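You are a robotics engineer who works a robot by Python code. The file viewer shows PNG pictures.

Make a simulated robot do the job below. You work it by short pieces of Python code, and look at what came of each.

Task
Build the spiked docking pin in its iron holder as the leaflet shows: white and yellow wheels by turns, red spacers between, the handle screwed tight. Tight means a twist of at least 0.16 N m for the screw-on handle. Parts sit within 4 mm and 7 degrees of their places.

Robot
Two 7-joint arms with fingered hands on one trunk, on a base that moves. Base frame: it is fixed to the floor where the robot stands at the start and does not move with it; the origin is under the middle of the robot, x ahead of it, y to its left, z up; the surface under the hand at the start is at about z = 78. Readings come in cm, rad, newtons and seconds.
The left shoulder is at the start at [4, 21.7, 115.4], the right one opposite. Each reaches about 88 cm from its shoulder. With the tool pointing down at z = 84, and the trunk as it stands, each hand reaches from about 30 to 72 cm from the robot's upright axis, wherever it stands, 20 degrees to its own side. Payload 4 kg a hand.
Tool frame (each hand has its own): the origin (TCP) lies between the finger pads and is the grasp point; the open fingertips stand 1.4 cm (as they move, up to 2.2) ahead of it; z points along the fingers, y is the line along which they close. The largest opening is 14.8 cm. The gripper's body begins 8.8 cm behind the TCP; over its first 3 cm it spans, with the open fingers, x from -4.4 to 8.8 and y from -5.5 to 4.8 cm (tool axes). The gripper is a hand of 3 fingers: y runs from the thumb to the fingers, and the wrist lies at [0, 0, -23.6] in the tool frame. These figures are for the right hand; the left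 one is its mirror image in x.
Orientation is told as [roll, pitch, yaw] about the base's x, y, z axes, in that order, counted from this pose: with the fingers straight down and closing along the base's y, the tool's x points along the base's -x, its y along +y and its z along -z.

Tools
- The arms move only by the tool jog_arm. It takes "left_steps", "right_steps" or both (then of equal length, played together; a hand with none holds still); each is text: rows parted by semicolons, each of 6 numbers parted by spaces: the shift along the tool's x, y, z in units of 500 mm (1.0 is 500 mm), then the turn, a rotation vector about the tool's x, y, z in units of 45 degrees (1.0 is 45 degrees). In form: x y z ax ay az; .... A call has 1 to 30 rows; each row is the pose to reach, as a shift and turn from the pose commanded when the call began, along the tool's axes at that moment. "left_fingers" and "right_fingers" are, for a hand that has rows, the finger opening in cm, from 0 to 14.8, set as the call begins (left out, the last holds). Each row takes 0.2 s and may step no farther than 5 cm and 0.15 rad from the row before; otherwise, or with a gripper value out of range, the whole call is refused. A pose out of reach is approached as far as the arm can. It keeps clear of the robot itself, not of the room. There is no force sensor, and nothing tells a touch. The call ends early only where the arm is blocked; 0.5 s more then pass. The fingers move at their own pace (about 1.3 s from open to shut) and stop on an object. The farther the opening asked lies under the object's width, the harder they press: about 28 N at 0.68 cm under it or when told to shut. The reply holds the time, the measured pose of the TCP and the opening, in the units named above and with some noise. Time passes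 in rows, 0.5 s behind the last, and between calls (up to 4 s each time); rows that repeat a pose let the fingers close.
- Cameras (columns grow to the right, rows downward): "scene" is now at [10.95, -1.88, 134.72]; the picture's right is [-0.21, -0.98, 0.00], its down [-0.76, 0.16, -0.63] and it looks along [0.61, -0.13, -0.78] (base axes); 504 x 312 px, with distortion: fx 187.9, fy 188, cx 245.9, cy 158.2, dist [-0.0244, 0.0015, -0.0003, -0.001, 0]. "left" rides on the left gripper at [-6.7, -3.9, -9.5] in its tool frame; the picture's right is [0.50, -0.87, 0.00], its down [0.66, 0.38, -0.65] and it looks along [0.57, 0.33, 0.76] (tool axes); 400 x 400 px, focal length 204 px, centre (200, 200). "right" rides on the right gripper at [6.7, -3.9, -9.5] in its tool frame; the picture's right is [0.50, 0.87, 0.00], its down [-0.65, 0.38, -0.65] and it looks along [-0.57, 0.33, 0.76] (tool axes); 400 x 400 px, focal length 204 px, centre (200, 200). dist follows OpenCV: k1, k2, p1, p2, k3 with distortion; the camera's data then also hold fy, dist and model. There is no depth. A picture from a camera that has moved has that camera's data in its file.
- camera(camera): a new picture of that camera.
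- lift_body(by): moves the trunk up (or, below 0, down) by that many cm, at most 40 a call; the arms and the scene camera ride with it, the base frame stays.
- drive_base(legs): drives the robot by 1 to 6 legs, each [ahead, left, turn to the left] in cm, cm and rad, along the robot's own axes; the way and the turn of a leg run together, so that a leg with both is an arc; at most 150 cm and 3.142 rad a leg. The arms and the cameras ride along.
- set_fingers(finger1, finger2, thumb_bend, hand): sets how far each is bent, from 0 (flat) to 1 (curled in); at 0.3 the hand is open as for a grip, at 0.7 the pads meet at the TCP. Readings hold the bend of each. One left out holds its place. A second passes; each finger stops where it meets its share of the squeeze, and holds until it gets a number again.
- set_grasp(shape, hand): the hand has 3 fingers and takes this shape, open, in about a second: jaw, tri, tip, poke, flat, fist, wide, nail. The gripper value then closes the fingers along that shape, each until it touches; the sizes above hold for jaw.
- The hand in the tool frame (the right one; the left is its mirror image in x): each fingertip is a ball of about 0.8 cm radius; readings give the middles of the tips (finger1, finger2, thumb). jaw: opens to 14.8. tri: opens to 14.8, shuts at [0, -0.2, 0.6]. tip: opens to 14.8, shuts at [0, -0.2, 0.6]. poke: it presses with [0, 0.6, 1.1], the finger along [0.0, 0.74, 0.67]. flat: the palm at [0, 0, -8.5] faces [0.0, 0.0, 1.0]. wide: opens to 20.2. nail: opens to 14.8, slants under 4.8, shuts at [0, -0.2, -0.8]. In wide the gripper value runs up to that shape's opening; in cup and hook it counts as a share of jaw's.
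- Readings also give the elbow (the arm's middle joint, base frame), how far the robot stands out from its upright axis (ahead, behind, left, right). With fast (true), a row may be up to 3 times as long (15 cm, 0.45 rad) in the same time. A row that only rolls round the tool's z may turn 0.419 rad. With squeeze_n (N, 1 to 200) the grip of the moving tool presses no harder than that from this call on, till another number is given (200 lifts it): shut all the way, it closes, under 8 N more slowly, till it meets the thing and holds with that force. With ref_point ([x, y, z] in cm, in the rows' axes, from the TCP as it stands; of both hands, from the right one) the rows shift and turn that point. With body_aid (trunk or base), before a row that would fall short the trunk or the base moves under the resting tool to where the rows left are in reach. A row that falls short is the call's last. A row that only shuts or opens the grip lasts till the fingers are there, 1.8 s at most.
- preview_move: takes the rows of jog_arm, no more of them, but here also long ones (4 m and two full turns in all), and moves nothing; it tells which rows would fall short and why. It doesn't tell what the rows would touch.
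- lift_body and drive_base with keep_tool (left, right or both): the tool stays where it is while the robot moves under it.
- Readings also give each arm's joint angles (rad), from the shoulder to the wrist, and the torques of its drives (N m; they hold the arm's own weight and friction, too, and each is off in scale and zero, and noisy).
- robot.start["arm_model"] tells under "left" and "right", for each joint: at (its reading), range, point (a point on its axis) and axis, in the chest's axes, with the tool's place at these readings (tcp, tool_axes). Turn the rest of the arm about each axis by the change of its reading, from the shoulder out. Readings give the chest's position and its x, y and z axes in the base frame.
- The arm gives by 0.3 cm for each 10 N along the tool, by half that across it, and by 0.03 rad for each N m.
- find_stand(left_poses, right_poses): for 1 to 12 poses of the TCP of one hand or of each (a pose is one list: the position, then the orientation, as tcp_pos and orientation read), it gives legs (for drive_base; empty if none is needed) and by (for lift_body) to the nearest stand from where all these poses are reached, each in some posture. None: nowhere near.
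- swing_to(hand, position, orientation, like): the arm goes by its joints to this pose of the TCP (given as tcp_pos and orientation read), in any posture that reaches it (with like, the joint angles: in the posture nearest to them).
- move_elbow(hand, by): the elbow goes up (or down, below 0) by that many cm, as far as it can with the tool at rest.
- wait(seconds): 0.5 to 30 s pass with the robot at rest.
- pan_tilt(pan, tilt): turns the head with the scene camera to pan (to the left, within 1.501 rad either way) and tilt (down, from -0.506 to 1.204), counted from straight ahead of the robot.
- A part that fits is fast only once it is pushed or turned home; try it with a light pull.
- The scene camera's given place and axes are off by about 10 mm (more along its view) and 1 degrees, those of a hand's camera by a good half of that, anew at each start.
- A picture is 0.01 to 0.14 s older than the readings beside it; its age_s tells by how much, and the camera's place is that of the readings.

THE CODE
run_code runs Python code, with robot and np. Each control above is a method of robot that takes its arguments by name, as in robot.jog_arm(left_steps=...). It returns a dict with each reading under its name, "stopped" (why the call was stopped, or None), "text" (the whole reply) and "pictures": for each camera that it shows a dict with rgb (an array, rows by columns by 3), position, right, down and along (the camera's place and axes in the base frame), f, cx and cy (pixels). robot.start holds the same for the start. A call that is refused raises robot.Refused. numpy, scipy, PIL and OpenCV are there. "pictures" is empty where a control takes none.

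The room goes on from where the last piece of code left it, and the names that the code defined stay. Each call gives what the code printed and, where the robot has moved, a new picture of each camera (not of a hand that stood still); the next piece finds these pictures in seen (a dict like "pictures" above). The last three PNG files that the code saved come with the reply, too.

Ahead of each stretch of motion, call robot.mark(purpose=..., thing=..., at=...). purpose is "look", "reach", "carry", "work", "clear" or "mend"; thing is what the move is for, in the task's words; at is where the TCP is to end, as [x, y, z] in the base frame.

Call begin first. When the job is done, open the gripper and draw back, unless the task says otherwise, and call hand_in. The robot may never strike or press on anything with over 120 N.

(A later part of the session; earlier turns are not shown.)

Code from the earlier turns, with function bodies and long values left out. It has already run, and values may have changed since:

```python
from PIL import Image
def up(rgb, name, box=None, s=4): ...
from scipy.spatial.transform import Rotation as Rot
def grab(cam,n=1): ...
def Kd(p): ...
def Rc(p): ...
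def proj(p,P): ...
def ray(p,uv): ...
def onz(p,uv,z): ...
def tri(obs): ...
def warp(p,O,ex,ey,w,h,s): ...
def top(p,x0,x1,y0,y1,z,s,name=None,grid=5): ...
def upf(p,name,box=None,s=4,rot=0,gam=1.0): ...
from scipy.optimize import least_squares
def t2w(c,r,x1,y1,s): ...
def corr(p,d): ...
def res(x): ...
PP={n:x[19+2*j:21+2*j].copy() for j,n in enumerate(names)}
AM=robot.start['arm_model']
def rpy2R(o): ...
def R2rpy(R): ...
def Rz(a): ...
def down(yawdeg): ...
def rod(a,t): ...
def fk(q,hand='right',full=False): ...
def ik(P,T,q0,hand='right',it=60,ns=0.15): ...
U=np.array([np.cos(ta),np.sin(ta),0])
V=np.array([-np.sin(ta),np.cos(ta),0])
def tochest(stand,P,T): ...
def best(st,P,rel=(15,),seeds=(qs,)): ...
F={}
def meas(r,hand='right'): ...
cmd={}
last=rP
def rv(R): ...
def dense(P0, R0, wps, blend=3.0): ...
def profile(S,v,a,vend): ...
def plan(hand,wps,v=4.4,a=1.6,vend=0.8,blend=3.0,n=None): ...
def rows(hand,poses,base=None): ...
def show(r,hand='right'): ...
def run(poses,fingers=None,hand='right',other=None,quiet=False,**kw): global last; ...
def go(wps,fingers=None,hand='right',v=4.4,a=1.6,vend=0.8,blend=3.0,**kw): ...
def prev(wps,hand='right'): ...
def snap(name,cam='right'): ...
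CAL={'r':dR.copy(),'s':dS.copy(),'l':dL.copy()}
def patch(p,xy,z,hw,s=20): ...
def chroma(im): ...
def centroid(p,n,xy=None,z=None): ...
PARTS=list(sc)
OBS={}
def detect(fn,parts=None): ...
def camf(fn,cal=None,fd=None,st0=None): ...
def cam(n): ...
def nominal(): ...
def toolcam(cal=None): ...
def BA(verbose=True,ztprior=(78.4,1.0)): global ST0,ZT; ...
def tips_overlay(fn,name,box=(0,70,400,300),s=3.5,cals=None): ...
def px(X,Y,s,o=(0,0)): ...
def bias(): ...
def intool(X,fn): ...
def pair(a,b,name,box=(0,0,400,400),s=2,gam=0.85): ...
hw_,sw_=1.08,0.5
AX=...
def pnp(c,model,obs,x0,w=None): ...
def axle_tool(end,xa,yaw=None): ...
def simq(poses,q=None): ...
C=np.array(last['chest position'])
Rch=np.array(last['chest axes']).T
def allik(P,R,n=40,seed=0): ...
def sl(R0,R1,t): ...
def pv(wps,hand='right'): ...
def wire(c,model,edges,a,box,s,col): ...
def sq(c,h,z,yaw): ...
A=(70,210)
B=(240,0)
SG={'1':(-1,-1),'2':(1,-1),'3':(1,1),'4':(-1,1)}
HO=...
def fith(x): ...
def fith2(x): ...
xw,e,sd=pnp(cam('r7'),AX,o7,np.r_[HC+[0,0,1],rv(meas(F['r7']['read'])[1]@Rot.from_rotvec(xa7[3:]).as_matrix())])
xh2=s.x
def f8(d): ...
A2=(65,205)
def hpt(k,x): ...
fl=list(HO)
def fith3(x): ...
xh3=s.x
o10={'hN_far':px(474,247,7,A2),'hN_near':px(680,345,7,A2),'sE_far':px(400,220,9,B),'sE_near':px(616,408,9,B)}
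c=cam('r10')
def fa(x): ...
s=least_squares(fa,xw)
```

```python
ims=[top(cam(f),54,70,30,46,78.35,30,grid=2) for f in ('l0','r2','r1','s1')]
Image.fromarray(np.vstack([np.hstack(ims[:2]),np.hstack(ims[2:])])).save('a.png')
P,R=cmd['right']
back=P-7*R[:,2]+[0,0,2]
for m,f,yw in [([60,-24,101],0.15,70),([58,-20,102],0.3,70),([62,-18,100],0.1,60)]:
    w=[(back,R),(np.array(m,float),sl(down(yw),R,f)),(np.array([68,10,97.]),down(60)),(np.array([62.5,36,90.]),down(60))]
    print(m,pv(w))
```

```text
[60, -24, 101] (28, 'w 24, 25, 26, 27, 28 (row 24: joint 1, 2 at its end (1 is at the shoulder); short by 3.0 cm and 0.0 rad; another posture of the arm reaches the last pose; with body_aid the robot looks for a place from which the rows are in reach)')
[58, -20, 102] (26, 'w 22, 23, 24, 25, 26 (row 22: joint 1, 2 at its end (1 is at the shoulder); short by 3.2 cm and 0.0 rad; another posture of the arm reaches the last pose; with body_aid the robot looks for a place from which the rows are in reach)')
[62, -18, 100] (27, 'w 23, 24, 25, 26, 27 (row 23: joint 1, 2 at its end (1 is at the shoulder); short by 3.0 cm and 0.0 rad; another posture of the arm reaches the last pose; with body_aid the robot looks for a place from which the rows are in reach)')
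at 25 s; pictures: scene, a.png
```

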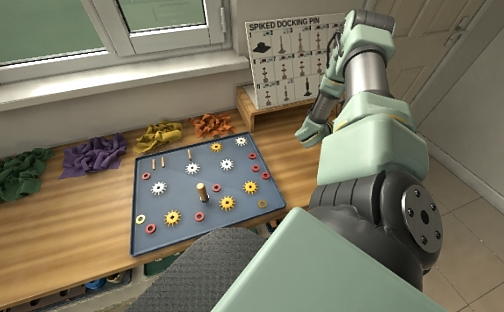

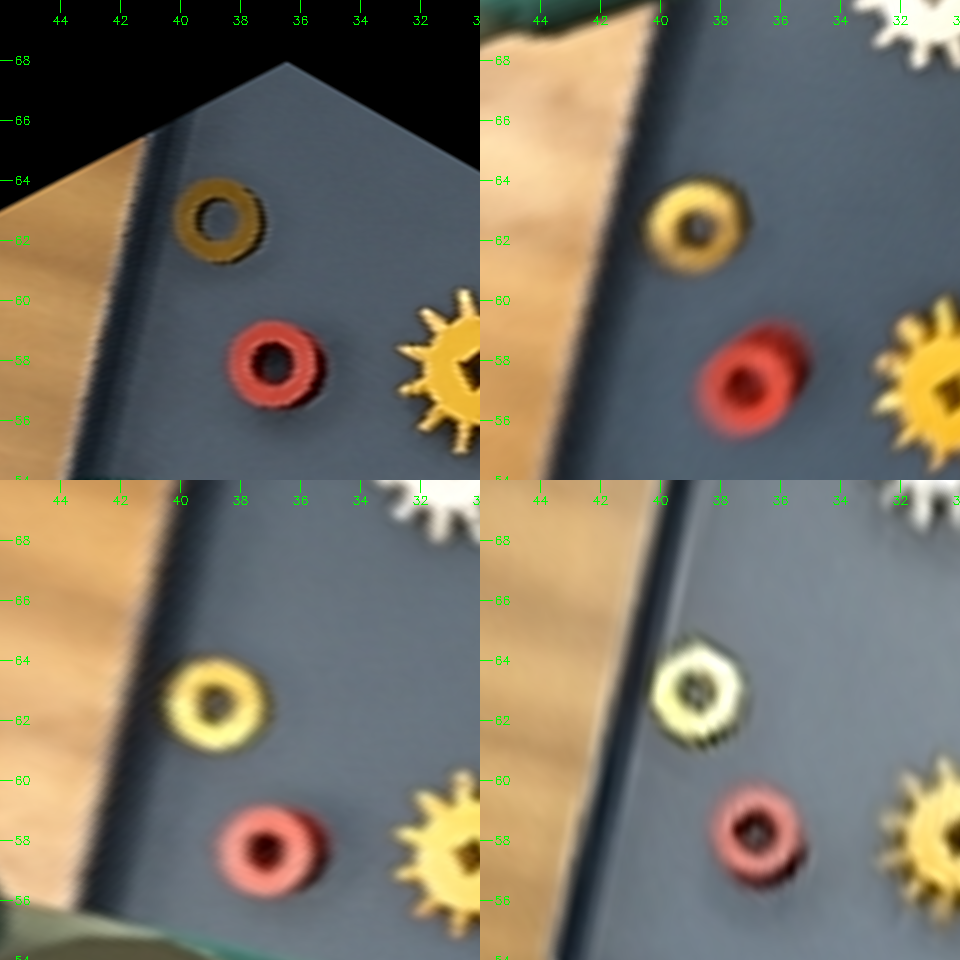

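```python
q0=np.array(last['right_joint angles'])
for m,f,yw in [([48,-32,106],0.2,60),([46,-31,104],0.1,30),([42,-28,103],0.1,40),([50,-30,107],0.0,30),([40,-30,100],0.1,60)]:
    w=[(back,R),(np.array(m,float),sl(down(yw),R,f)),(np.array([62,-5,99.]),down(45)),(np.array([62.5,36,90.]),down(60))]
    print(m,pv(w))
    o=simq(plan('right',w)); print([np.round(q[:3],1).tolist() for q,e,el in o[::4]])
qb=simq(plan('right',[(back,R)]))[-1][0]; print(qb)
qe,e,m=ik(Rch.T@(np.array([64,10,97])-C),Rch.T@down(45),np.array(AM['right']['at']),ns=0.02); print(qe,e)
for t in np.linspace(0,1,11):
    p,T,pts,_=fk(qb+(qe-qb)*t,'right',True); print(np.round(C+Rch@p),np.round(Rch@T[:,2],2),np.round(C+Rch@pts[3]))
```

```text
[48, -32, 106] (30, '26, 27, 28, 29, 30 (row 26: joint 1, 2 at its end (1 is at the shoulder); short by 2.3 cm and 0.017 rad; another posture of the arm reaches the last pose; with body_aid the robot looks for a place from which the rows are in reach)')
[[-1.1, 2.1, -0.3], [-0.6, 2.2, -0.5], [0.2, 2.3, -0.8], [0.4, 2.3, -0.7], [0.0, 2.0, -0.2], [-0.6, 2.2, 0.5], [-1.0, 2.6, 0.8], [-1.2, 2.6, 1.1]]
[46, -31, 104] (16, 'rt: row 14, 15, 16 (row 14: joint 1, 2 at its end (1 is at the shoulder); short by 2.3 cm and 0.017 rad; another posture of the arm reaches the last pose; with body_aid the robot looks for a place from which the rows are in reach)')
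[[-1.1, 2.1, -0.3], [-0.6, 2.2, -0.4], [0.0, 2.2, -0.7], [0.5, 2.3, -0.9], [0.4, 2.1, -0.6], [-0.4, 2.0, 0.3], [-0.9, 2.4, 0.7], [-1.2, 2.6, 1.0]]
[42, -28, 103] (16, 'rt: row 14, 15, 16 (row 14: joint 1, 2 at its end (1 is at the shoulder); short by 2.4 cm and 0.017 rad; another posture of the arm reaches the last pose; with body_aid the robot looks for a place from which the rows are in reach)')
[[-1.1, 2.1, -0.3], [-0.6, 2.2, -0.4], [0.1, 2.3, -0.8], [0.6, 2.4, -1.0], [0.5, 2.1, -0.6], [-0.4, 2.0, 0.3], [-0.9, 2.4, 0.7], [-1.2, 2.6, 1.0]]
[50, -30, 107] (17, 'rt: row 15, 16, 17 (row 15: joint 1, 2 at its end (1 is at the shoulder); short by 2.3 cm and 0.017 rad; another posture of the arm reaches the last pose; with body_aid the robot looks for a place from which the rows are in reach)')
[[-1.1, 2.1, -0.3], [-0.7, 2.2, -0.4], [-0.0, 2.2, -0.6], [0.4, 2.2, -0.8], [0.5, 2.2, -0.7], [-0.2, 1.9, 0.1], [-0.8, 2.3, 0.6], [-1.2, 2.6, 1.0], [-1.2, 2.6, 1.1]]
[40, -30, 100] (16, 'rt: row 14, 15, 16 (row 14: joint 1, 2 at its end (1 is at the shoulder); short by 2.3 cm and 0.017 rad; another posture of the arm reaches the last pose; with body_aid the robot looks for a place from which the rows are in reach)')
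[[-1.1, 2.1, -0.3], [-0.6, 2.2, -0.5], [0.2, 2.3, -0.9], [0.6, 2.4, -1.2], [0.4, 2.2, -0.7], [-0.4, 2.1, 0.2], [-0.8, 2.4, 0.6], [-1.2, 2.6, 1.0]]
[-1.06667243  2.25934431 -0.28279724  2.02261615 -2.5864294   1.9883339
  0.98207735]
[ 1.66546466  1.02191418 -1.52291337  2.03357614 -2.15422546  2.0440053
  1.40070994] 2.106885605545078e-14
[ 48. -35.  94.] [-0.26 -0.96 -0.1 ] [ 53. -15. 124.]
[ 45. -36.  95.] [-0.41 -0.89 -0.21] [ 48. -19. 127.]
[ 42. -36.  93.] [-0.51 -0.78 -0.36] [ 43. -23. 127.]
[ 40. -33.  89.] [-0.56 -0.64 -0.53] [ 39. -26. 124.]
[ 41. -28.  85.] [-0.55 -0.49 -0.68] [ 37. -28. 121.]
[ 44. -22.  82.] [-0.5  -0.34 -0.8 ] [ 37. -28. 116.]
[ 48. -15.  81.] [-0.42 -0.21 -0.88] [ 39. -27. 113.]
[53. -8. 82.] [-0.33 -0.1  -0.94] [ 42. -25. 110.]
[58. -1. 85.] [-0.24 -0.03 -0.97] [ 46. -23. 110.]
[61.  5. 90.] [-0.13  0.   -0.99] [ 51. -19. 113.]
[64. 10. 97.] [-0.  0. -1.] [ 54. -16. 118.]
at 25 s; pictures: scene
```

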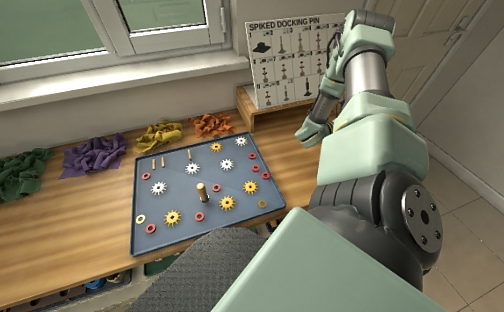

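```python
robot.mark(purpose='clear',thing='axle',at=[48,-28,104])
last=robot.set_grasp(shape='nail',hand='right'); show(last); print(last['right_fingertips'])
snap('r11')
P,R=cmd['right']; back=P-6*R[:,2]+[0,0,2]
w=[(back,R),(np.array([48,-27.5,105.]),down(65))]
print(pv(w)); o=simq(plan('right',w)); print([np.round(q,1).tolist() for q,e,el in o[::3]],o[-1])
upf(F['r11'],'a.png',None,3,gam=0.7)
```

```text
t26.2 right [ 46.21 -41.38  91.66] [ 9.7 84.1 84.9] w 13.76 err [-0.08 -0.06  0.21] [ 0.09 -0.1  -0.05] q [-1.011, 2.063, -0.365, 1.908, -2.787, 1.993, 0.894] tq [11.74, 6.46, 0.28, -1.93, 0.07, 0.26, 0.25] cz 115.7 
[[6.69, 3.81, 0.69], [-6.75, 3.95, 0.74], [-0.07, -7.92, 0.74]]
(15, 'every row is in reach')
[[-1.1, 2.1, -0.3, 1.9, -2.7, 2.0, 0.9], [-0.8, 2.2, -0.4, 2.1, -2.6, 1.9, 0.9], [-0.1, 2.2, -0.7, 2.2, -2.3, 1.6, 0.7], [0.3, 2.3, -0.8, 2.1, -1.9, 1.4, 0.4], [0.6, 2.3, -0.9, 1.9, -1.6, 1.5, 0.1]] (array([ 0.63470305,  2.31402286, -0.93705424,  1.89621954, -1.49133899,
        1.5131719 , -0.02003845]), np.float64(3.260035137025281e-14), array([ 21.05278711, -24.4829299 , 135.28962804]))
at 26 s; pictures: scene, right, a.png
```

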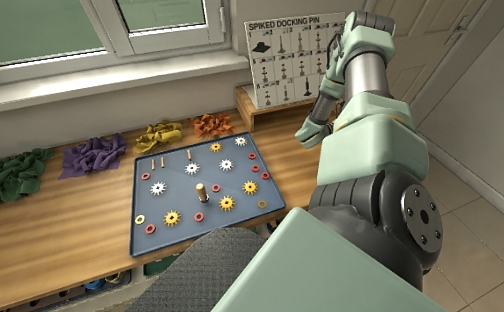

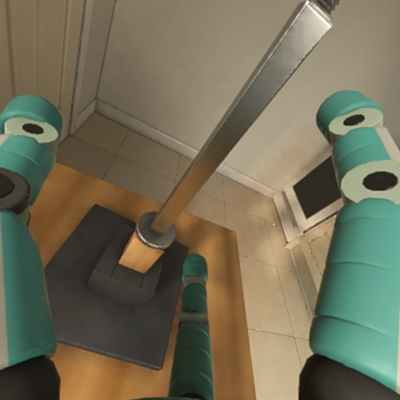

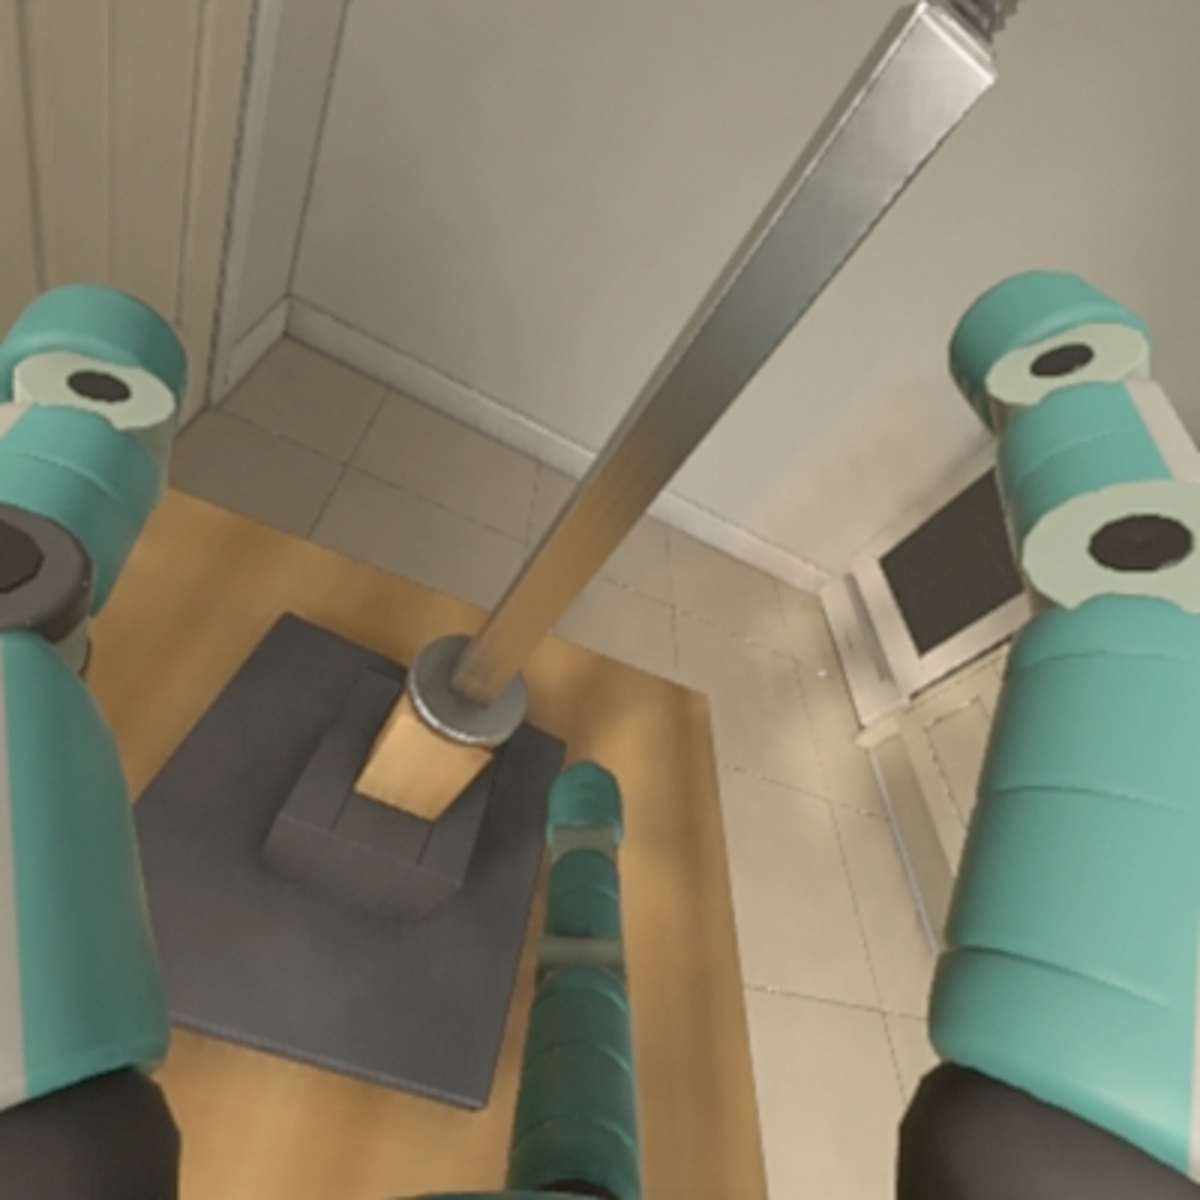

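```python
go(w,fingers=6.0,v=4.4,a=1.5,blend=4); print(last['right_elbow'],last['right_fingertips'])
snap('r12')
robot.mark(purpose='reach',thing='washer',at=[62,37,86])
last=robot.move_elbow(hand='right',by=-15); show(last); print(last['right_elbow'])
snap('r13')
wB=[(np.array([62,-6,100.]),down(75)),(np.array([66,20,95.]),down(95)),(np.array([62.3,37.8,85.]),down(107.4))]
print(pv(wB)); o=simq(plan('right',wB)); print([np.round(q,1).tolist() for q,e,el in o[::3]],o[-1])
```

```text
t30.1 right [ 47.83 -27.44 105.4 ] [-0.1  0.1 65.1] w 5.92 err [-0.17  0.06  0.4 ] [-0.15 -0.06  0.15] q [0.674, 2.316, -0.927, 1.894, -1.522, 1.567, -0.038] tq [0.49, 9.88, 7.16, -4.71, 0.12, -0.13, 0.18] cz 115.37 
[20.53, -24.46, 134.22] [[3.16, 1.79, -0.1], [-3.2, 1.89, -0.1], [0.0, -3.78, -0.09]]
t31.8 right [ 47.86 -27.47 105.35] [-0.2  0.  65.1] w 5.92 err [-0.14  0.03  0.35] [-0.1  -0.21  0.15] q [1.382, 2.033, -1.033, 1.897, -2.286, 2.412, -0.283] tq [-0.83, 2.16, 8.32, -1.53, -0.05, -0.08, 0.28] cz 115.45 
[21.49, -29.78, 119.79]
(20, 'every row is in reach')
[[1.4, 2.0, -1.0, 1.9, -2.3, 2.4, -0.2], [1.3, 1.8, -1.0, 2.0, -2.2, 2.3, 0.1], [1.3, 1.4, -1.0, 2.0, -2.4, 2.4, 0.2], [1.4, 1.1, -1.1, 2.0, -2.4, 2.4, 0.4], [1.5, 0.8, -1.3, 1.9, -2.4, 2.2, 0.5], [1.4, 0.5, -1.4, 1.8, -2.4, 2.1, 0.7], [1.4, 0.3, -1.5, 1.6, -2.4, 1.9, 0.7]] (array([ 1.40280616,  0.26541866, -1.55262938,  1.59582386, -2.33276421,
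        1.88116135,  0.70925428]), np.float64(4.0148442622881795e-14), array([ 60.53362334,   9.93865199, 109.6339697 ]))
at 32 s; pictures: scene, right
```

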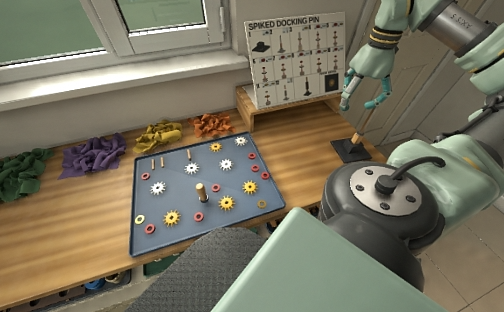

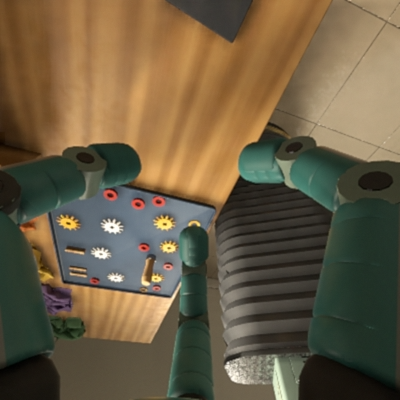

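```python
wB[-1]=(np.array([62.4,38.3,84.]),down(107.4))
robot.mark(purpose='reach',thing='washer',at=[62.4,38.3,84])
go(wB,fingers=3.9,blend=8); print(last['right_fingertips'],last['right_elbow'])
snap('r14'); detect('r14'); tips_overlay('r14','a.png',box=(0,0,400,330),cals=[(CAL['r'],(255,0,0))])
top(cam('r14'),55,70,30,46,78.35,60,'b.png',grid=1)
```

```text
t37.1 right [62.41 38.28 84.25] [0.000e+00 1.000e-01 1.074e+02] w 3.86 err [ 0.01 -0.02  0.25] [-0.05 -0.02  0.03] q [1.311, 0.255, -1.424, 1.611, -2.505, 2.033, 0.627] tq [26.42, -0.68, 8.19, 0.91, 0.06, -0.18, 0.36] cz 115.26 
[[2.36, 1.34, -0.79], [-2.44, 1.39, -0.75], [0.01, -2.78, -0.84]] [60.13, 10.31, 106.51]
r14 Y1(0.16,0.00 r2.44) B1(0.16,-0.04 r1.46)
at 37 s; pictures: scene, right, a.png, b.png
```

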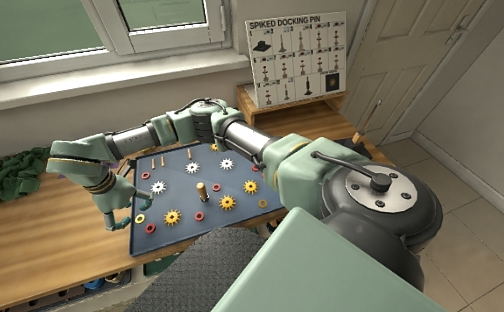

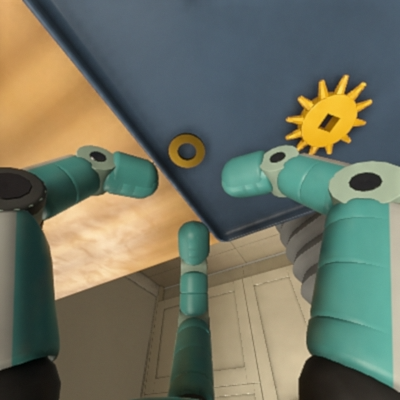

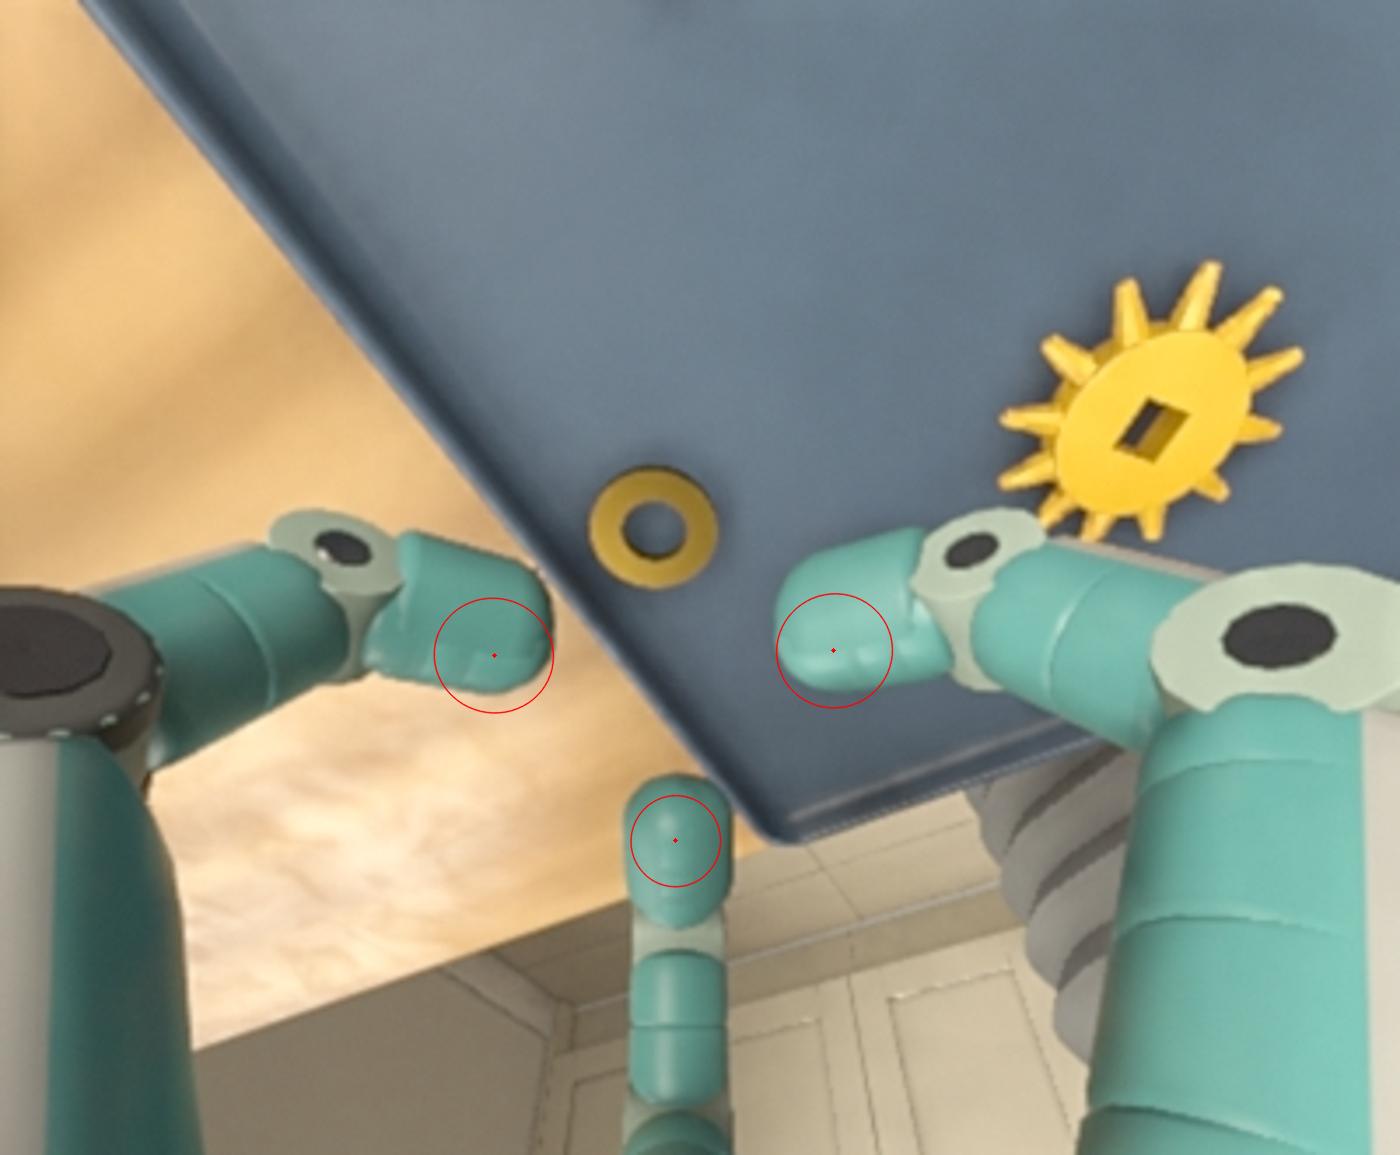

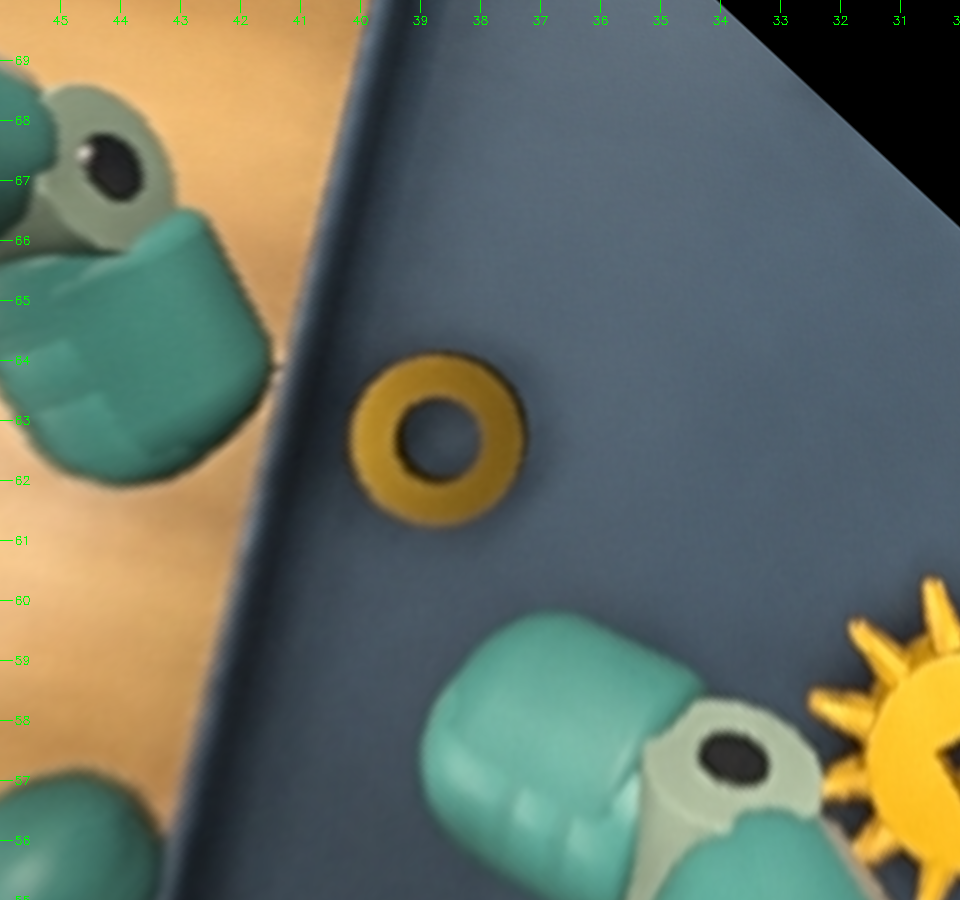

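```python
BA()
tc=toolcam()
def onplane(p,uv,n,d):
    v=ray(p,uv); n=np.array(n,float); return p['position']+v*(d-p['position']@n)/(v@n)
for nm,a in [('pin',(342,548)),('outer0',(403,531)),('outer1',(470,543)),('outer2',(520,560)),('tip',(545,590)),('pinback',(300,512))]:
    print(nm,[np.round(onplane(tc,px(*a,3.5),[1,0,0],w),2)[1:] for w in (0.5,0.85)])
print('jaw r3 pin',np.round(onplane(tc,px(432,586,3.5),[1,0,0],0.85),2))
# rim: silhouettes in r14, r2, l0, s1
for f,pts in (('r14',[(80,0,3.5),(520,540,3.5)]),):
    for X,Y,s_ in pts:
        for z in (78.6,79.0,79.4): print(f,z,onz(cam(f),px(X,Y,s_),z)@V)
for f,(c_,r_) in {'l0':(68,478),'r2':(548-480,478),'r1':(75,955-480),'s1':(560-480,955-480)}.items():
    Pq=np.array([70-r_/30,46-c_/30,78.35]); uv=proj(cam(f),Pq); print(f,[round(onz(cam(f),uv,z)@V,2) for z in (78.6,79.0,79.4)])
print('B1',PP['B1'],np.r_[PP['B1'],0]@V)
upf(F['r14'],'a.png',(70,125,290,270),6,gam=0.7)
```

```text
calR [ 5.489e-01 -2.500e-02  7.955e-01 -1.160e-02  3.000e-04 -1.270e-02] sd [0.0727 0.0686 0.1124 0.0018 0.0025 0.0028]
ZT 78.187 0.126 ST0 [ 0.107 -0.011  0.001] toolcam [ 6.59 -3.22 -8.9 ]
{'l0': 0.17, 'l1': 0.07, 'r0': 0.18, 'r1': 0.22, 'r14': 0.05, 'r2': 0.39, 'r3': 0.15, 's0': 0.22, 's1': 0.16, 's2': 0.13}
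{'hE_far': array([84.23, 31.72, 81.06]), 'hE_near': array([82.03, 32.26, 81.04]), 'hN_far': array([82.32, 24.2 , 81.05]), 'hN_near': array([80.28, 24.53, 81.27]), 'sE_far': array([78.64, 11.51, 80.37]), 'sE_near': array([77.67, 11.74, 80.43])}
pin [array([-5.01, -0.59]), array([-4.91, -1.07])]
outer0 [array([-4.53,  0.35]), array([-4.45, -0.19])]
outer1 [array([-3.67,  0.79]), array([-3.65,  0.23])]
outer2 [array([-2.92,  0.93]), array([-2.94,  0.37])]
tip [array([-2.43,  0.45]), array([-2.48, -0.09])]
pinback [array([-5.67, -0.23]), array([-5.53, -0.73])]
jaw r3 pin [ 0.85 -3.82 -1.06]
r14 78.6 53.914138433963
r14 79.0 53.71886140032382
r14 79.4 53.523584366684645
r14 78.6 54.04083364978768
r14 79.0 53.842051660881026
r14 79.4 53.64326967197439
l0 [np.float64(54.28), np.float64(53.98), np.float64(53.68)]
r2 [np.float64(54.2), np.float64(53.78), np.float64(53.35)]
r1 [np.float64(53.97), np.float64(53.5), np.float64(53.02)]
s1 [np.float64(53.98), np.float64(53.79), np.float64(53.6)]
B1 [62.60735324 38.77488684] 51.49843298554939
at 37 s; pictures: a.png
```

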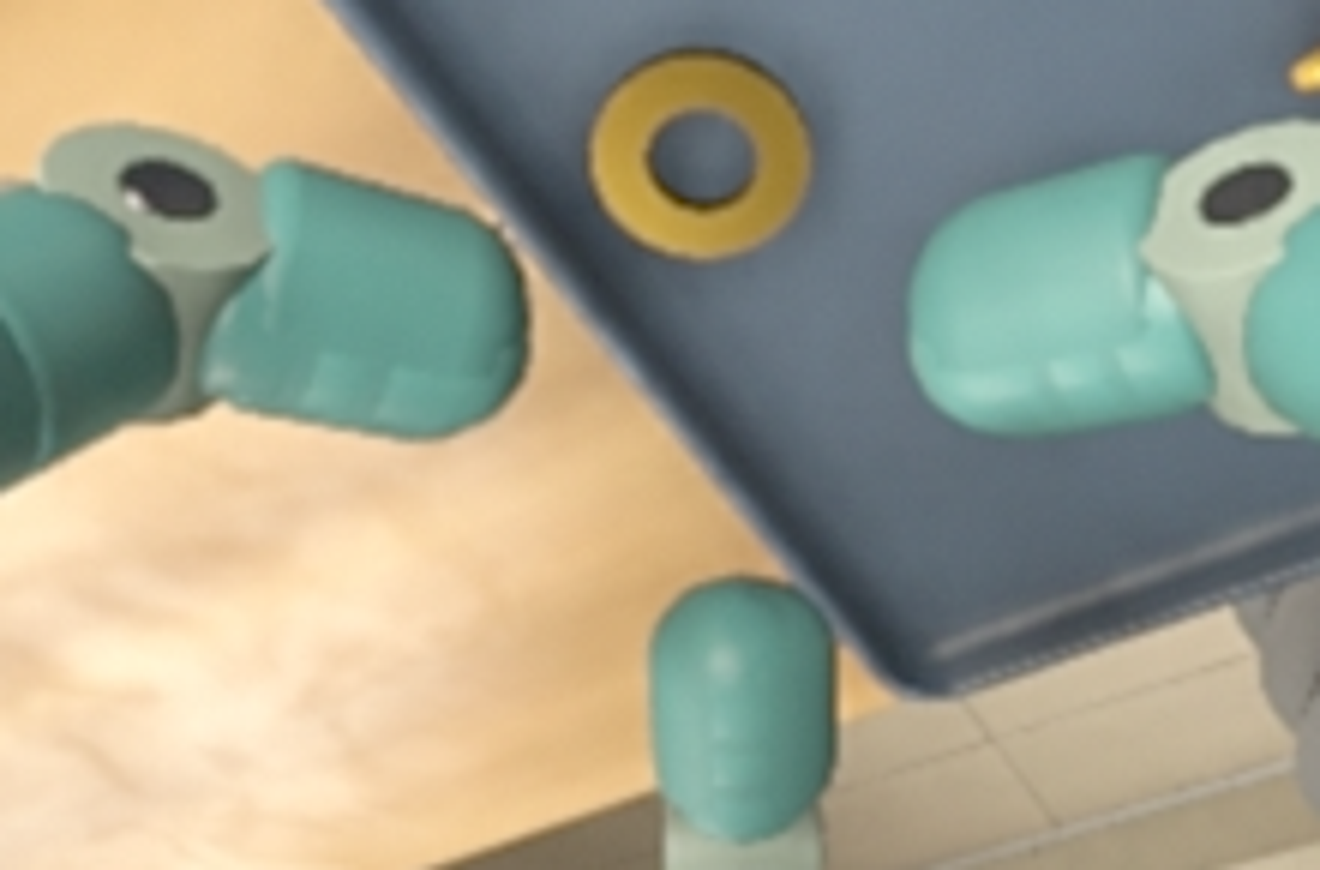

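```python
print(last['right_bend'])
robot.mark(purpose='reach',thing='washer',at=[62.6,38.7,79.8])
last=robot.set_fingers(finger1=0.68,finger2=0.68,thumb_bend=0.68,hand='right'); show(last); print(last['right_fingertips'],last['right_bend'],last['right_shape'])
snap('r15'); tips_overlay('r15','a.png',box=(0,0,400,330),cals=[(CAL['r'],(255,0,0))])
```

```text
[0.64, 0.64, 0.53]
t38.5 right [62.42 38.33 84.22] [0.000e+00 1.000e-01 1.074e+02] w 0.01 err [0.02 0.03 0.22] [-0.05 -0.02  0.03] q [1.311, 0.253, -1.424, 1.609, -2.505, 2.032, 0.627] tq [26.37, -1.12, 8.07, 1.46, 0.03, -0.15, 0.29] cz 115.26 
[[0.84, 0.42, 0.42], [-0.86, 0.51, 0.46], [-0.09, -0.56, -0.01]] [0.7, 0.7, 0.79] fingers
at 38 s; pictures: scene, right, a.png
```

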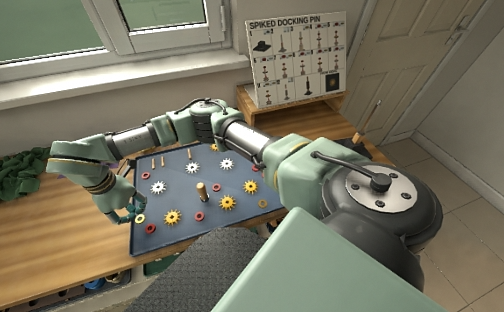

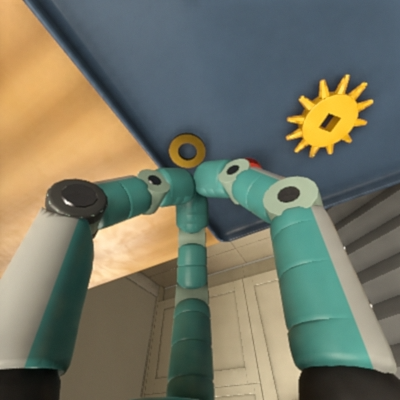

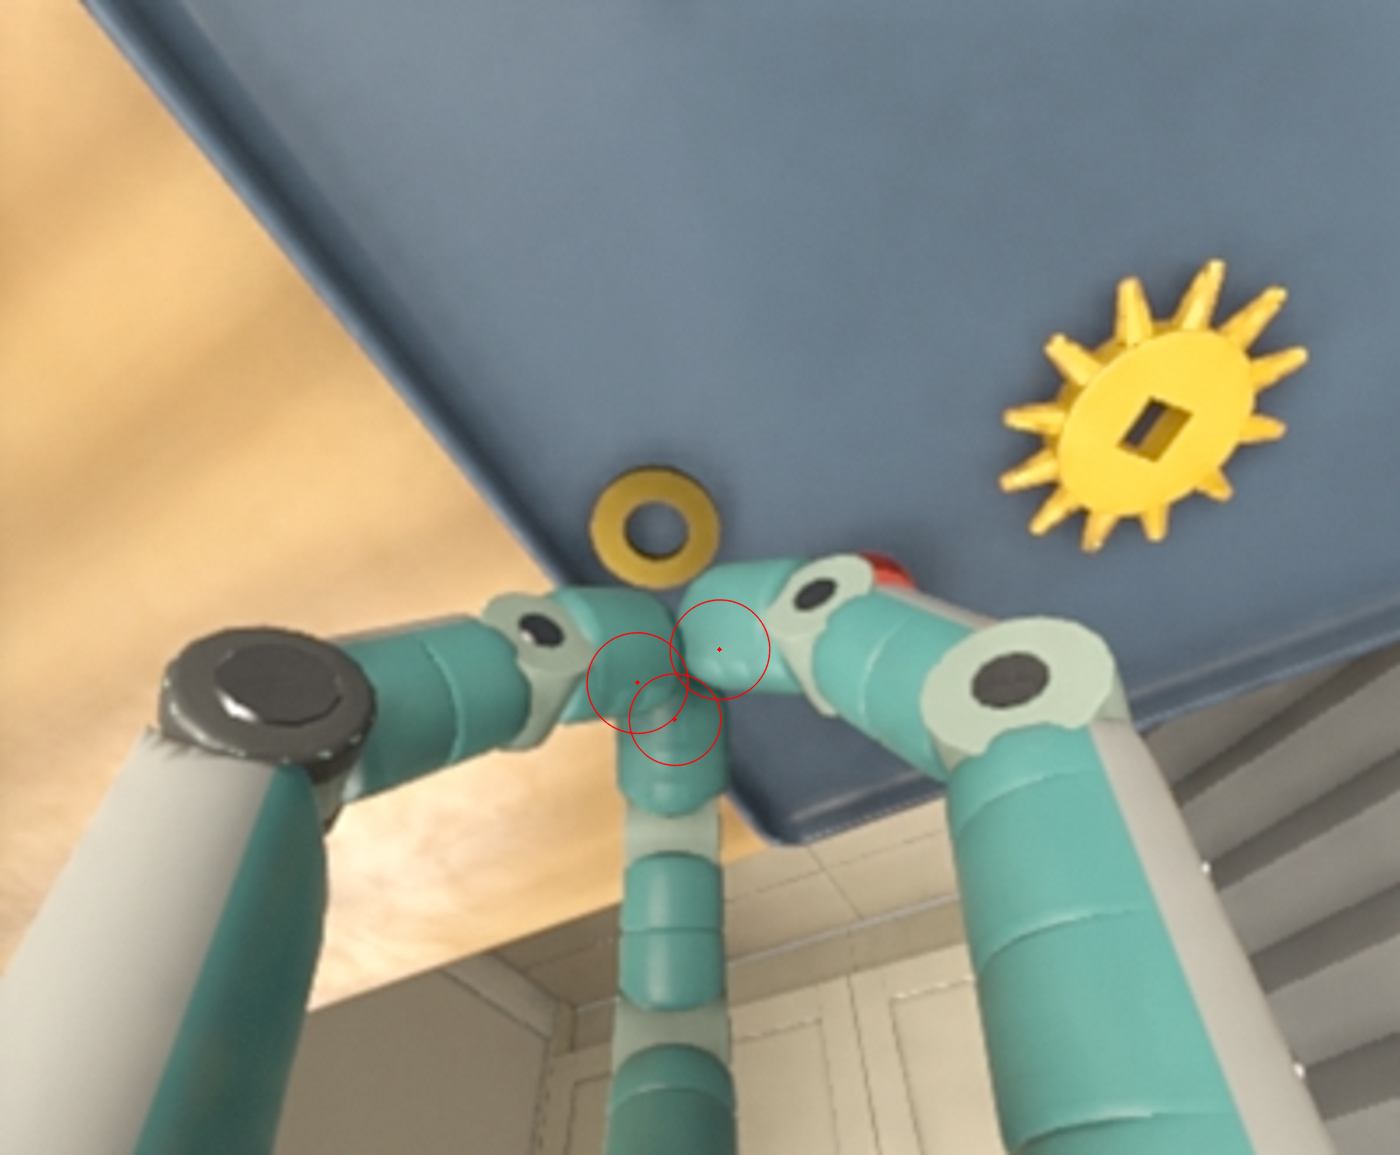

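```python
Pt=np.r_[PP['B1']+[0.46,0.13],79.6]-0.12*V
go([(Pt+[0,0,1.5],None),(Pt,None)],v=1.6,a=0.6,vend=0.25,blend=1); print(last['right_fingertips'])
snap('r16'); upf(F['r16'],'a.png',(110,120,290,280),6,gam=0.7)
```

```text
t40.3 right [62.99 38.87 80.34] [ 0.000e+00 -1.000e-01  1.074e+02] w 0.46 err [-0.05  0.08  0.74] [0.05 0.02 0.03] q [1.258, 0.232, -1.471, 1.527, -2.498, 1.922, 0.635] tq [20.47, -0.62, 4.72, -0.32, -0.29, -0.46, 0.22] cz 115.53 
[[1.02, 0.58, 0.53], [-0.9, 0.61, 0.54], [0.04, -1.23, 0.62]]
at 40 s; pictures: scene, right, a.png
```

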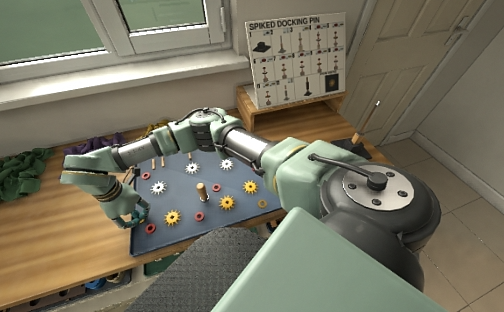

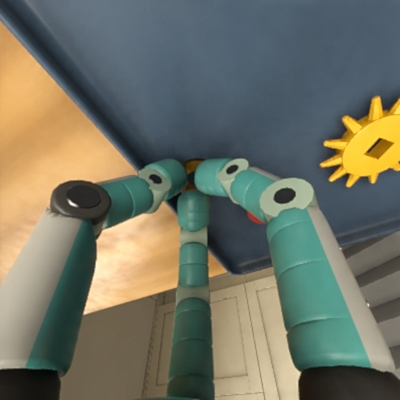

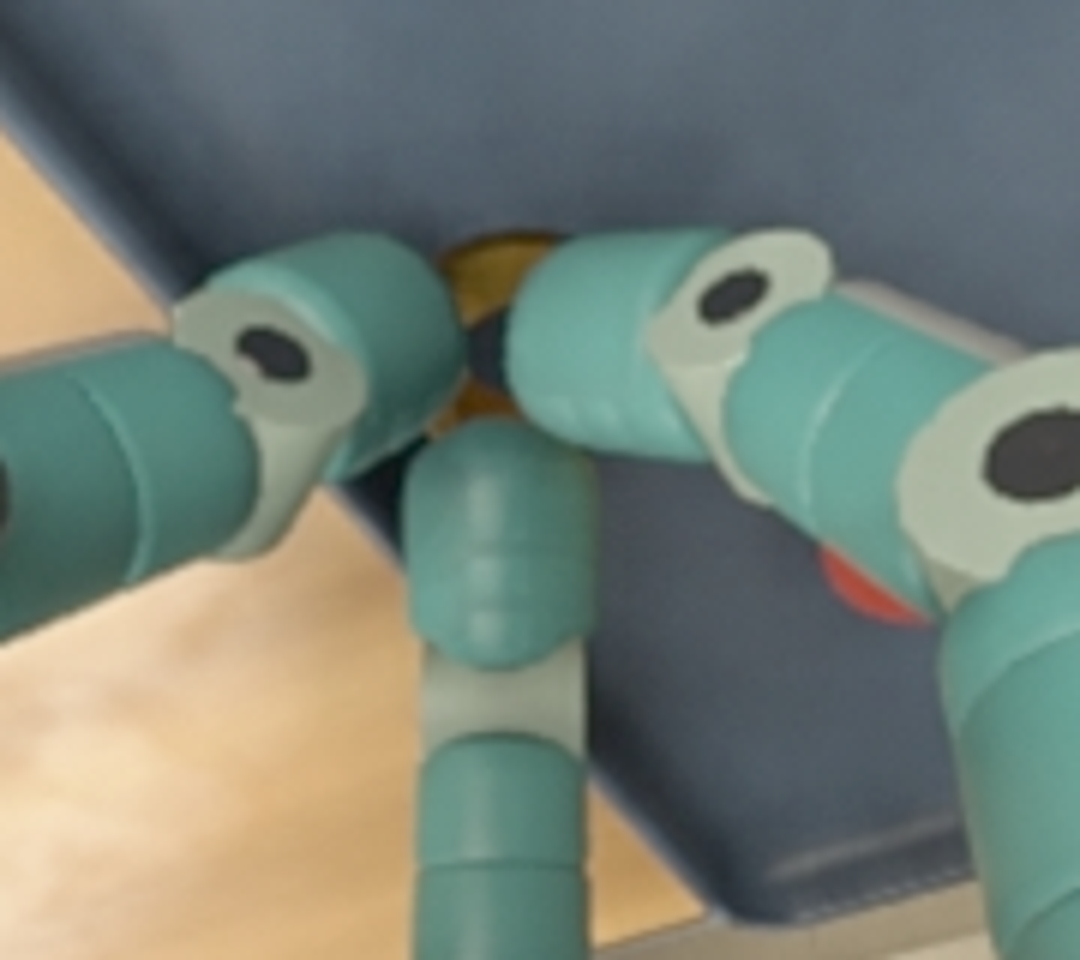

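```python
P0=cmd['right'][0]; Pn=P0-2.9*V+2.0*U+[0,0,0.3]
robot.mark(purpose='work',thing='washer',at=list(map(float,Pn)))
go([(P0+[0,0,0.28]-0.1*V,None),(Pn,None)],v=0.8,a=0.4,vend=0.3,blend=0.3); print(last['right_fingertips'])
snap('r17'); upf(F['r17'],'a.png',(110,120,290,280),6,gam=0.7)
```

```text
t42.2 right [64.27 35.51 80.07] [0.000e+00 1.000e-01 1.074e+02] w 0.56 err [-0.09 -0.01  0.17] [-0.05 -0.02  0.03] q [1.257, 0.319, -1.471, 1.578, -2.485, 1.906, 0.611] tq [26.63, -0.42, 8.5, 1.54, 0.07, -0.13, 0.34] cz 115.51 
[[0.95, 0.64, 0.63], [-0.95, 0.63, 0.61], [0.04, -1.23, 0.62]]
at 42 s; pictures: scene, right, a.png
```

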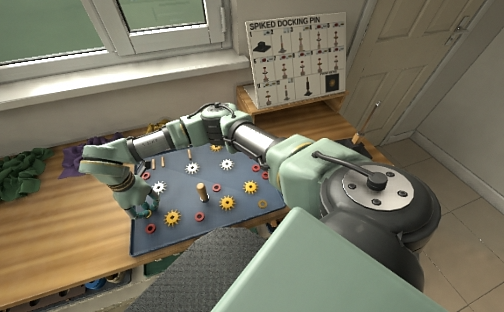

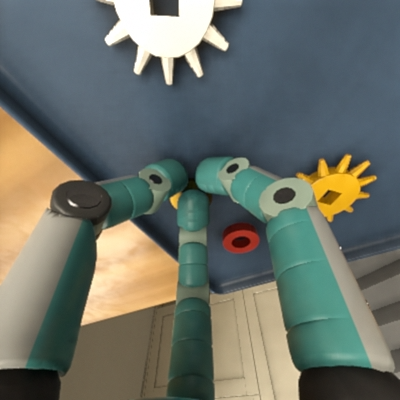

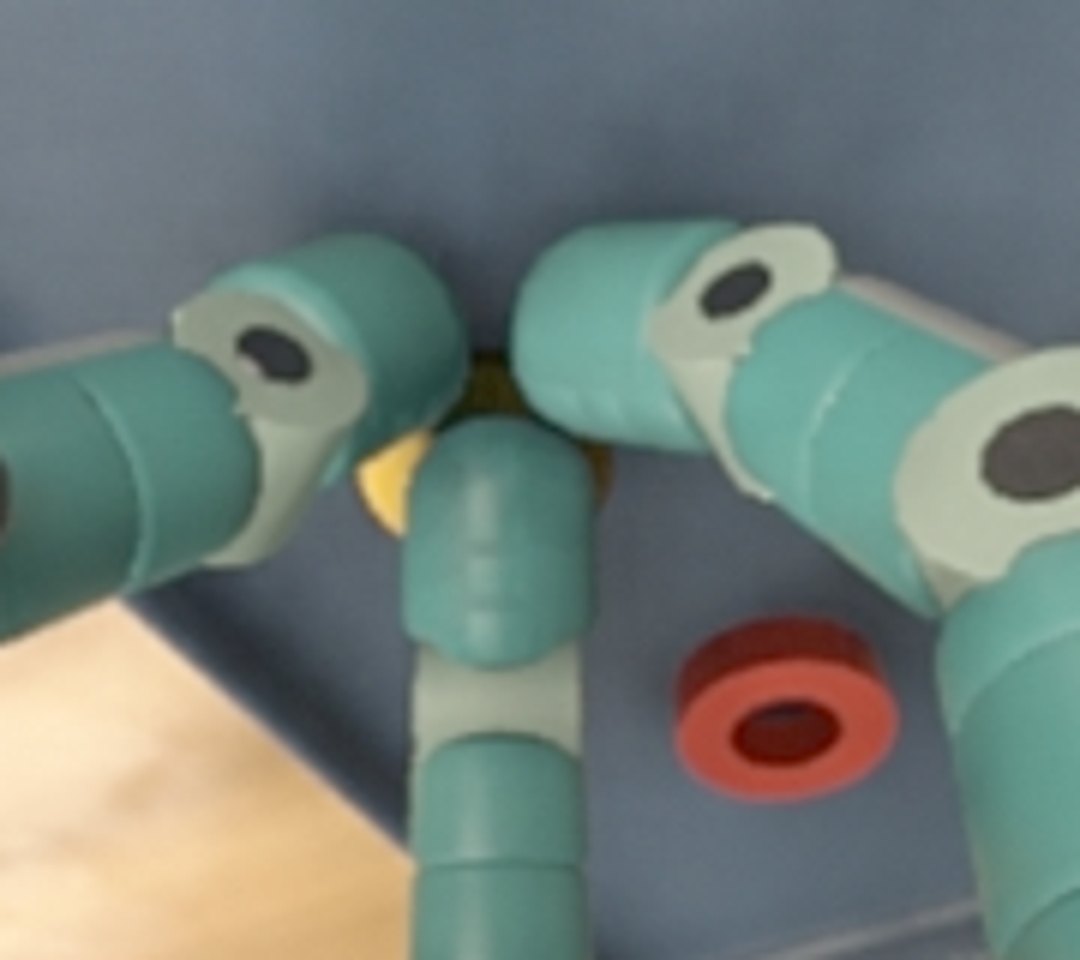

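```python
c=cam('r17'); Q=np.array([onz(c,px(*a,6,(110,120)),78.35)[:2] for a in [(360,480),(400,530),(400,440),(490,352),(611,470),(600,510)]])
def fitc(Q,r=None):
    s=least_squares(lambda x:np.linalg.norm(Q-x[:2],axis=1)-(r or x[2]),np.r_[Q.mean(0),1.4]); return s.x,np.round(s.fun,2)
x,e=fitc(Q); print(x,e); x,e=fitc(Q,1.44); print(x,e,'u,v',x[:2]@U[:2],x[:2]@V[:2])
for n in PARTS: print(n,np.round([PP[n]@U[:2],PP[n]@V[:2]],1),end='; ')
detect('r17',['R2','Y1','W1'])
```

```text
[63.4018417  36.46336186  1.37164852] [ 0.14  0.08 -0.29  0.16 -0.07 -0.01]
[63.39196064 36.45488789  1.4       ] [ 0.08  0.02 -0.35  0.09 -0.15 -0.09] u,v 53.912889555198404 49.40546391897004
R1 [69.2 49.3]; W1 [62.3 45.2]; W2 [67.  32.6]; Y4 [74.7 21.4]; W4 [74.5 10.6]; W3 [64.4 19.8]; R7 [64.9  9.1]; R6 [58.8 10.1]; R5 [54.4  8. ]; Y3 [51.8 14.8]; B2 [44.5 13.3]; Y2 [48.8 24.1]; R4 [55.5 26. ]; R3 [47.2 33.6]; Y1 [49.6 41.7]; R2 [48.4 48.2]; B1 [52.6 51.5]; r17 R2(0.31,-0.06 r1.62)
at 42 s; pictures: none, as the robot has not moved
```

```python
for k in [k for k in OBS if k[1]=='B1']: OBS[(k[0],'B1old')]=OBS.pop(k)
PP['B1old']=PP['B1'].copy(); PP['B1']=x[:2].copy()
Ph=np.r_[PP['B1'],81.6]
robot.mark(purpose='reach',thing='washer',at=[float(Ph[0]),float(Ph[1]),78.7])
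go([(cmd['right'][0]+[0,0,1.2],None),(Ph,None)],fingers=3.9,v=0.8,a=0.5,vend=0.4,blend=1); print(last['right_fingertips'],last['right_shape'])
snap('r18'); detect('r18'); upf(F['r18'],'a.png',(70,100,330,280),5,gam=0.7)
```

```text
t43.7 right [63.41 36.47 81.84] [-1.000e-01  1.000e-01  1.074e+02] w 3.84 err [0.02 0.02 0.24] [-0.02 -0.13  0.03] q [1.286, 0.302, -1.47, 1.607, -2.477, 1.941, 0.637] tq [26.29, -0.81, 8.5, 1.07, 0.13, -0.09, 0.27] cz 115.51 
[[2.42, 1.4, -0.83], [-2.39, 1.41, -0.81], [0.02, -2.83, -0.85]] nail
r18 R2(0.07,0.05 r1.58) B1(-0.08,0.12 r1.45)
at 44 s; pictures: scene, right, a.png
```

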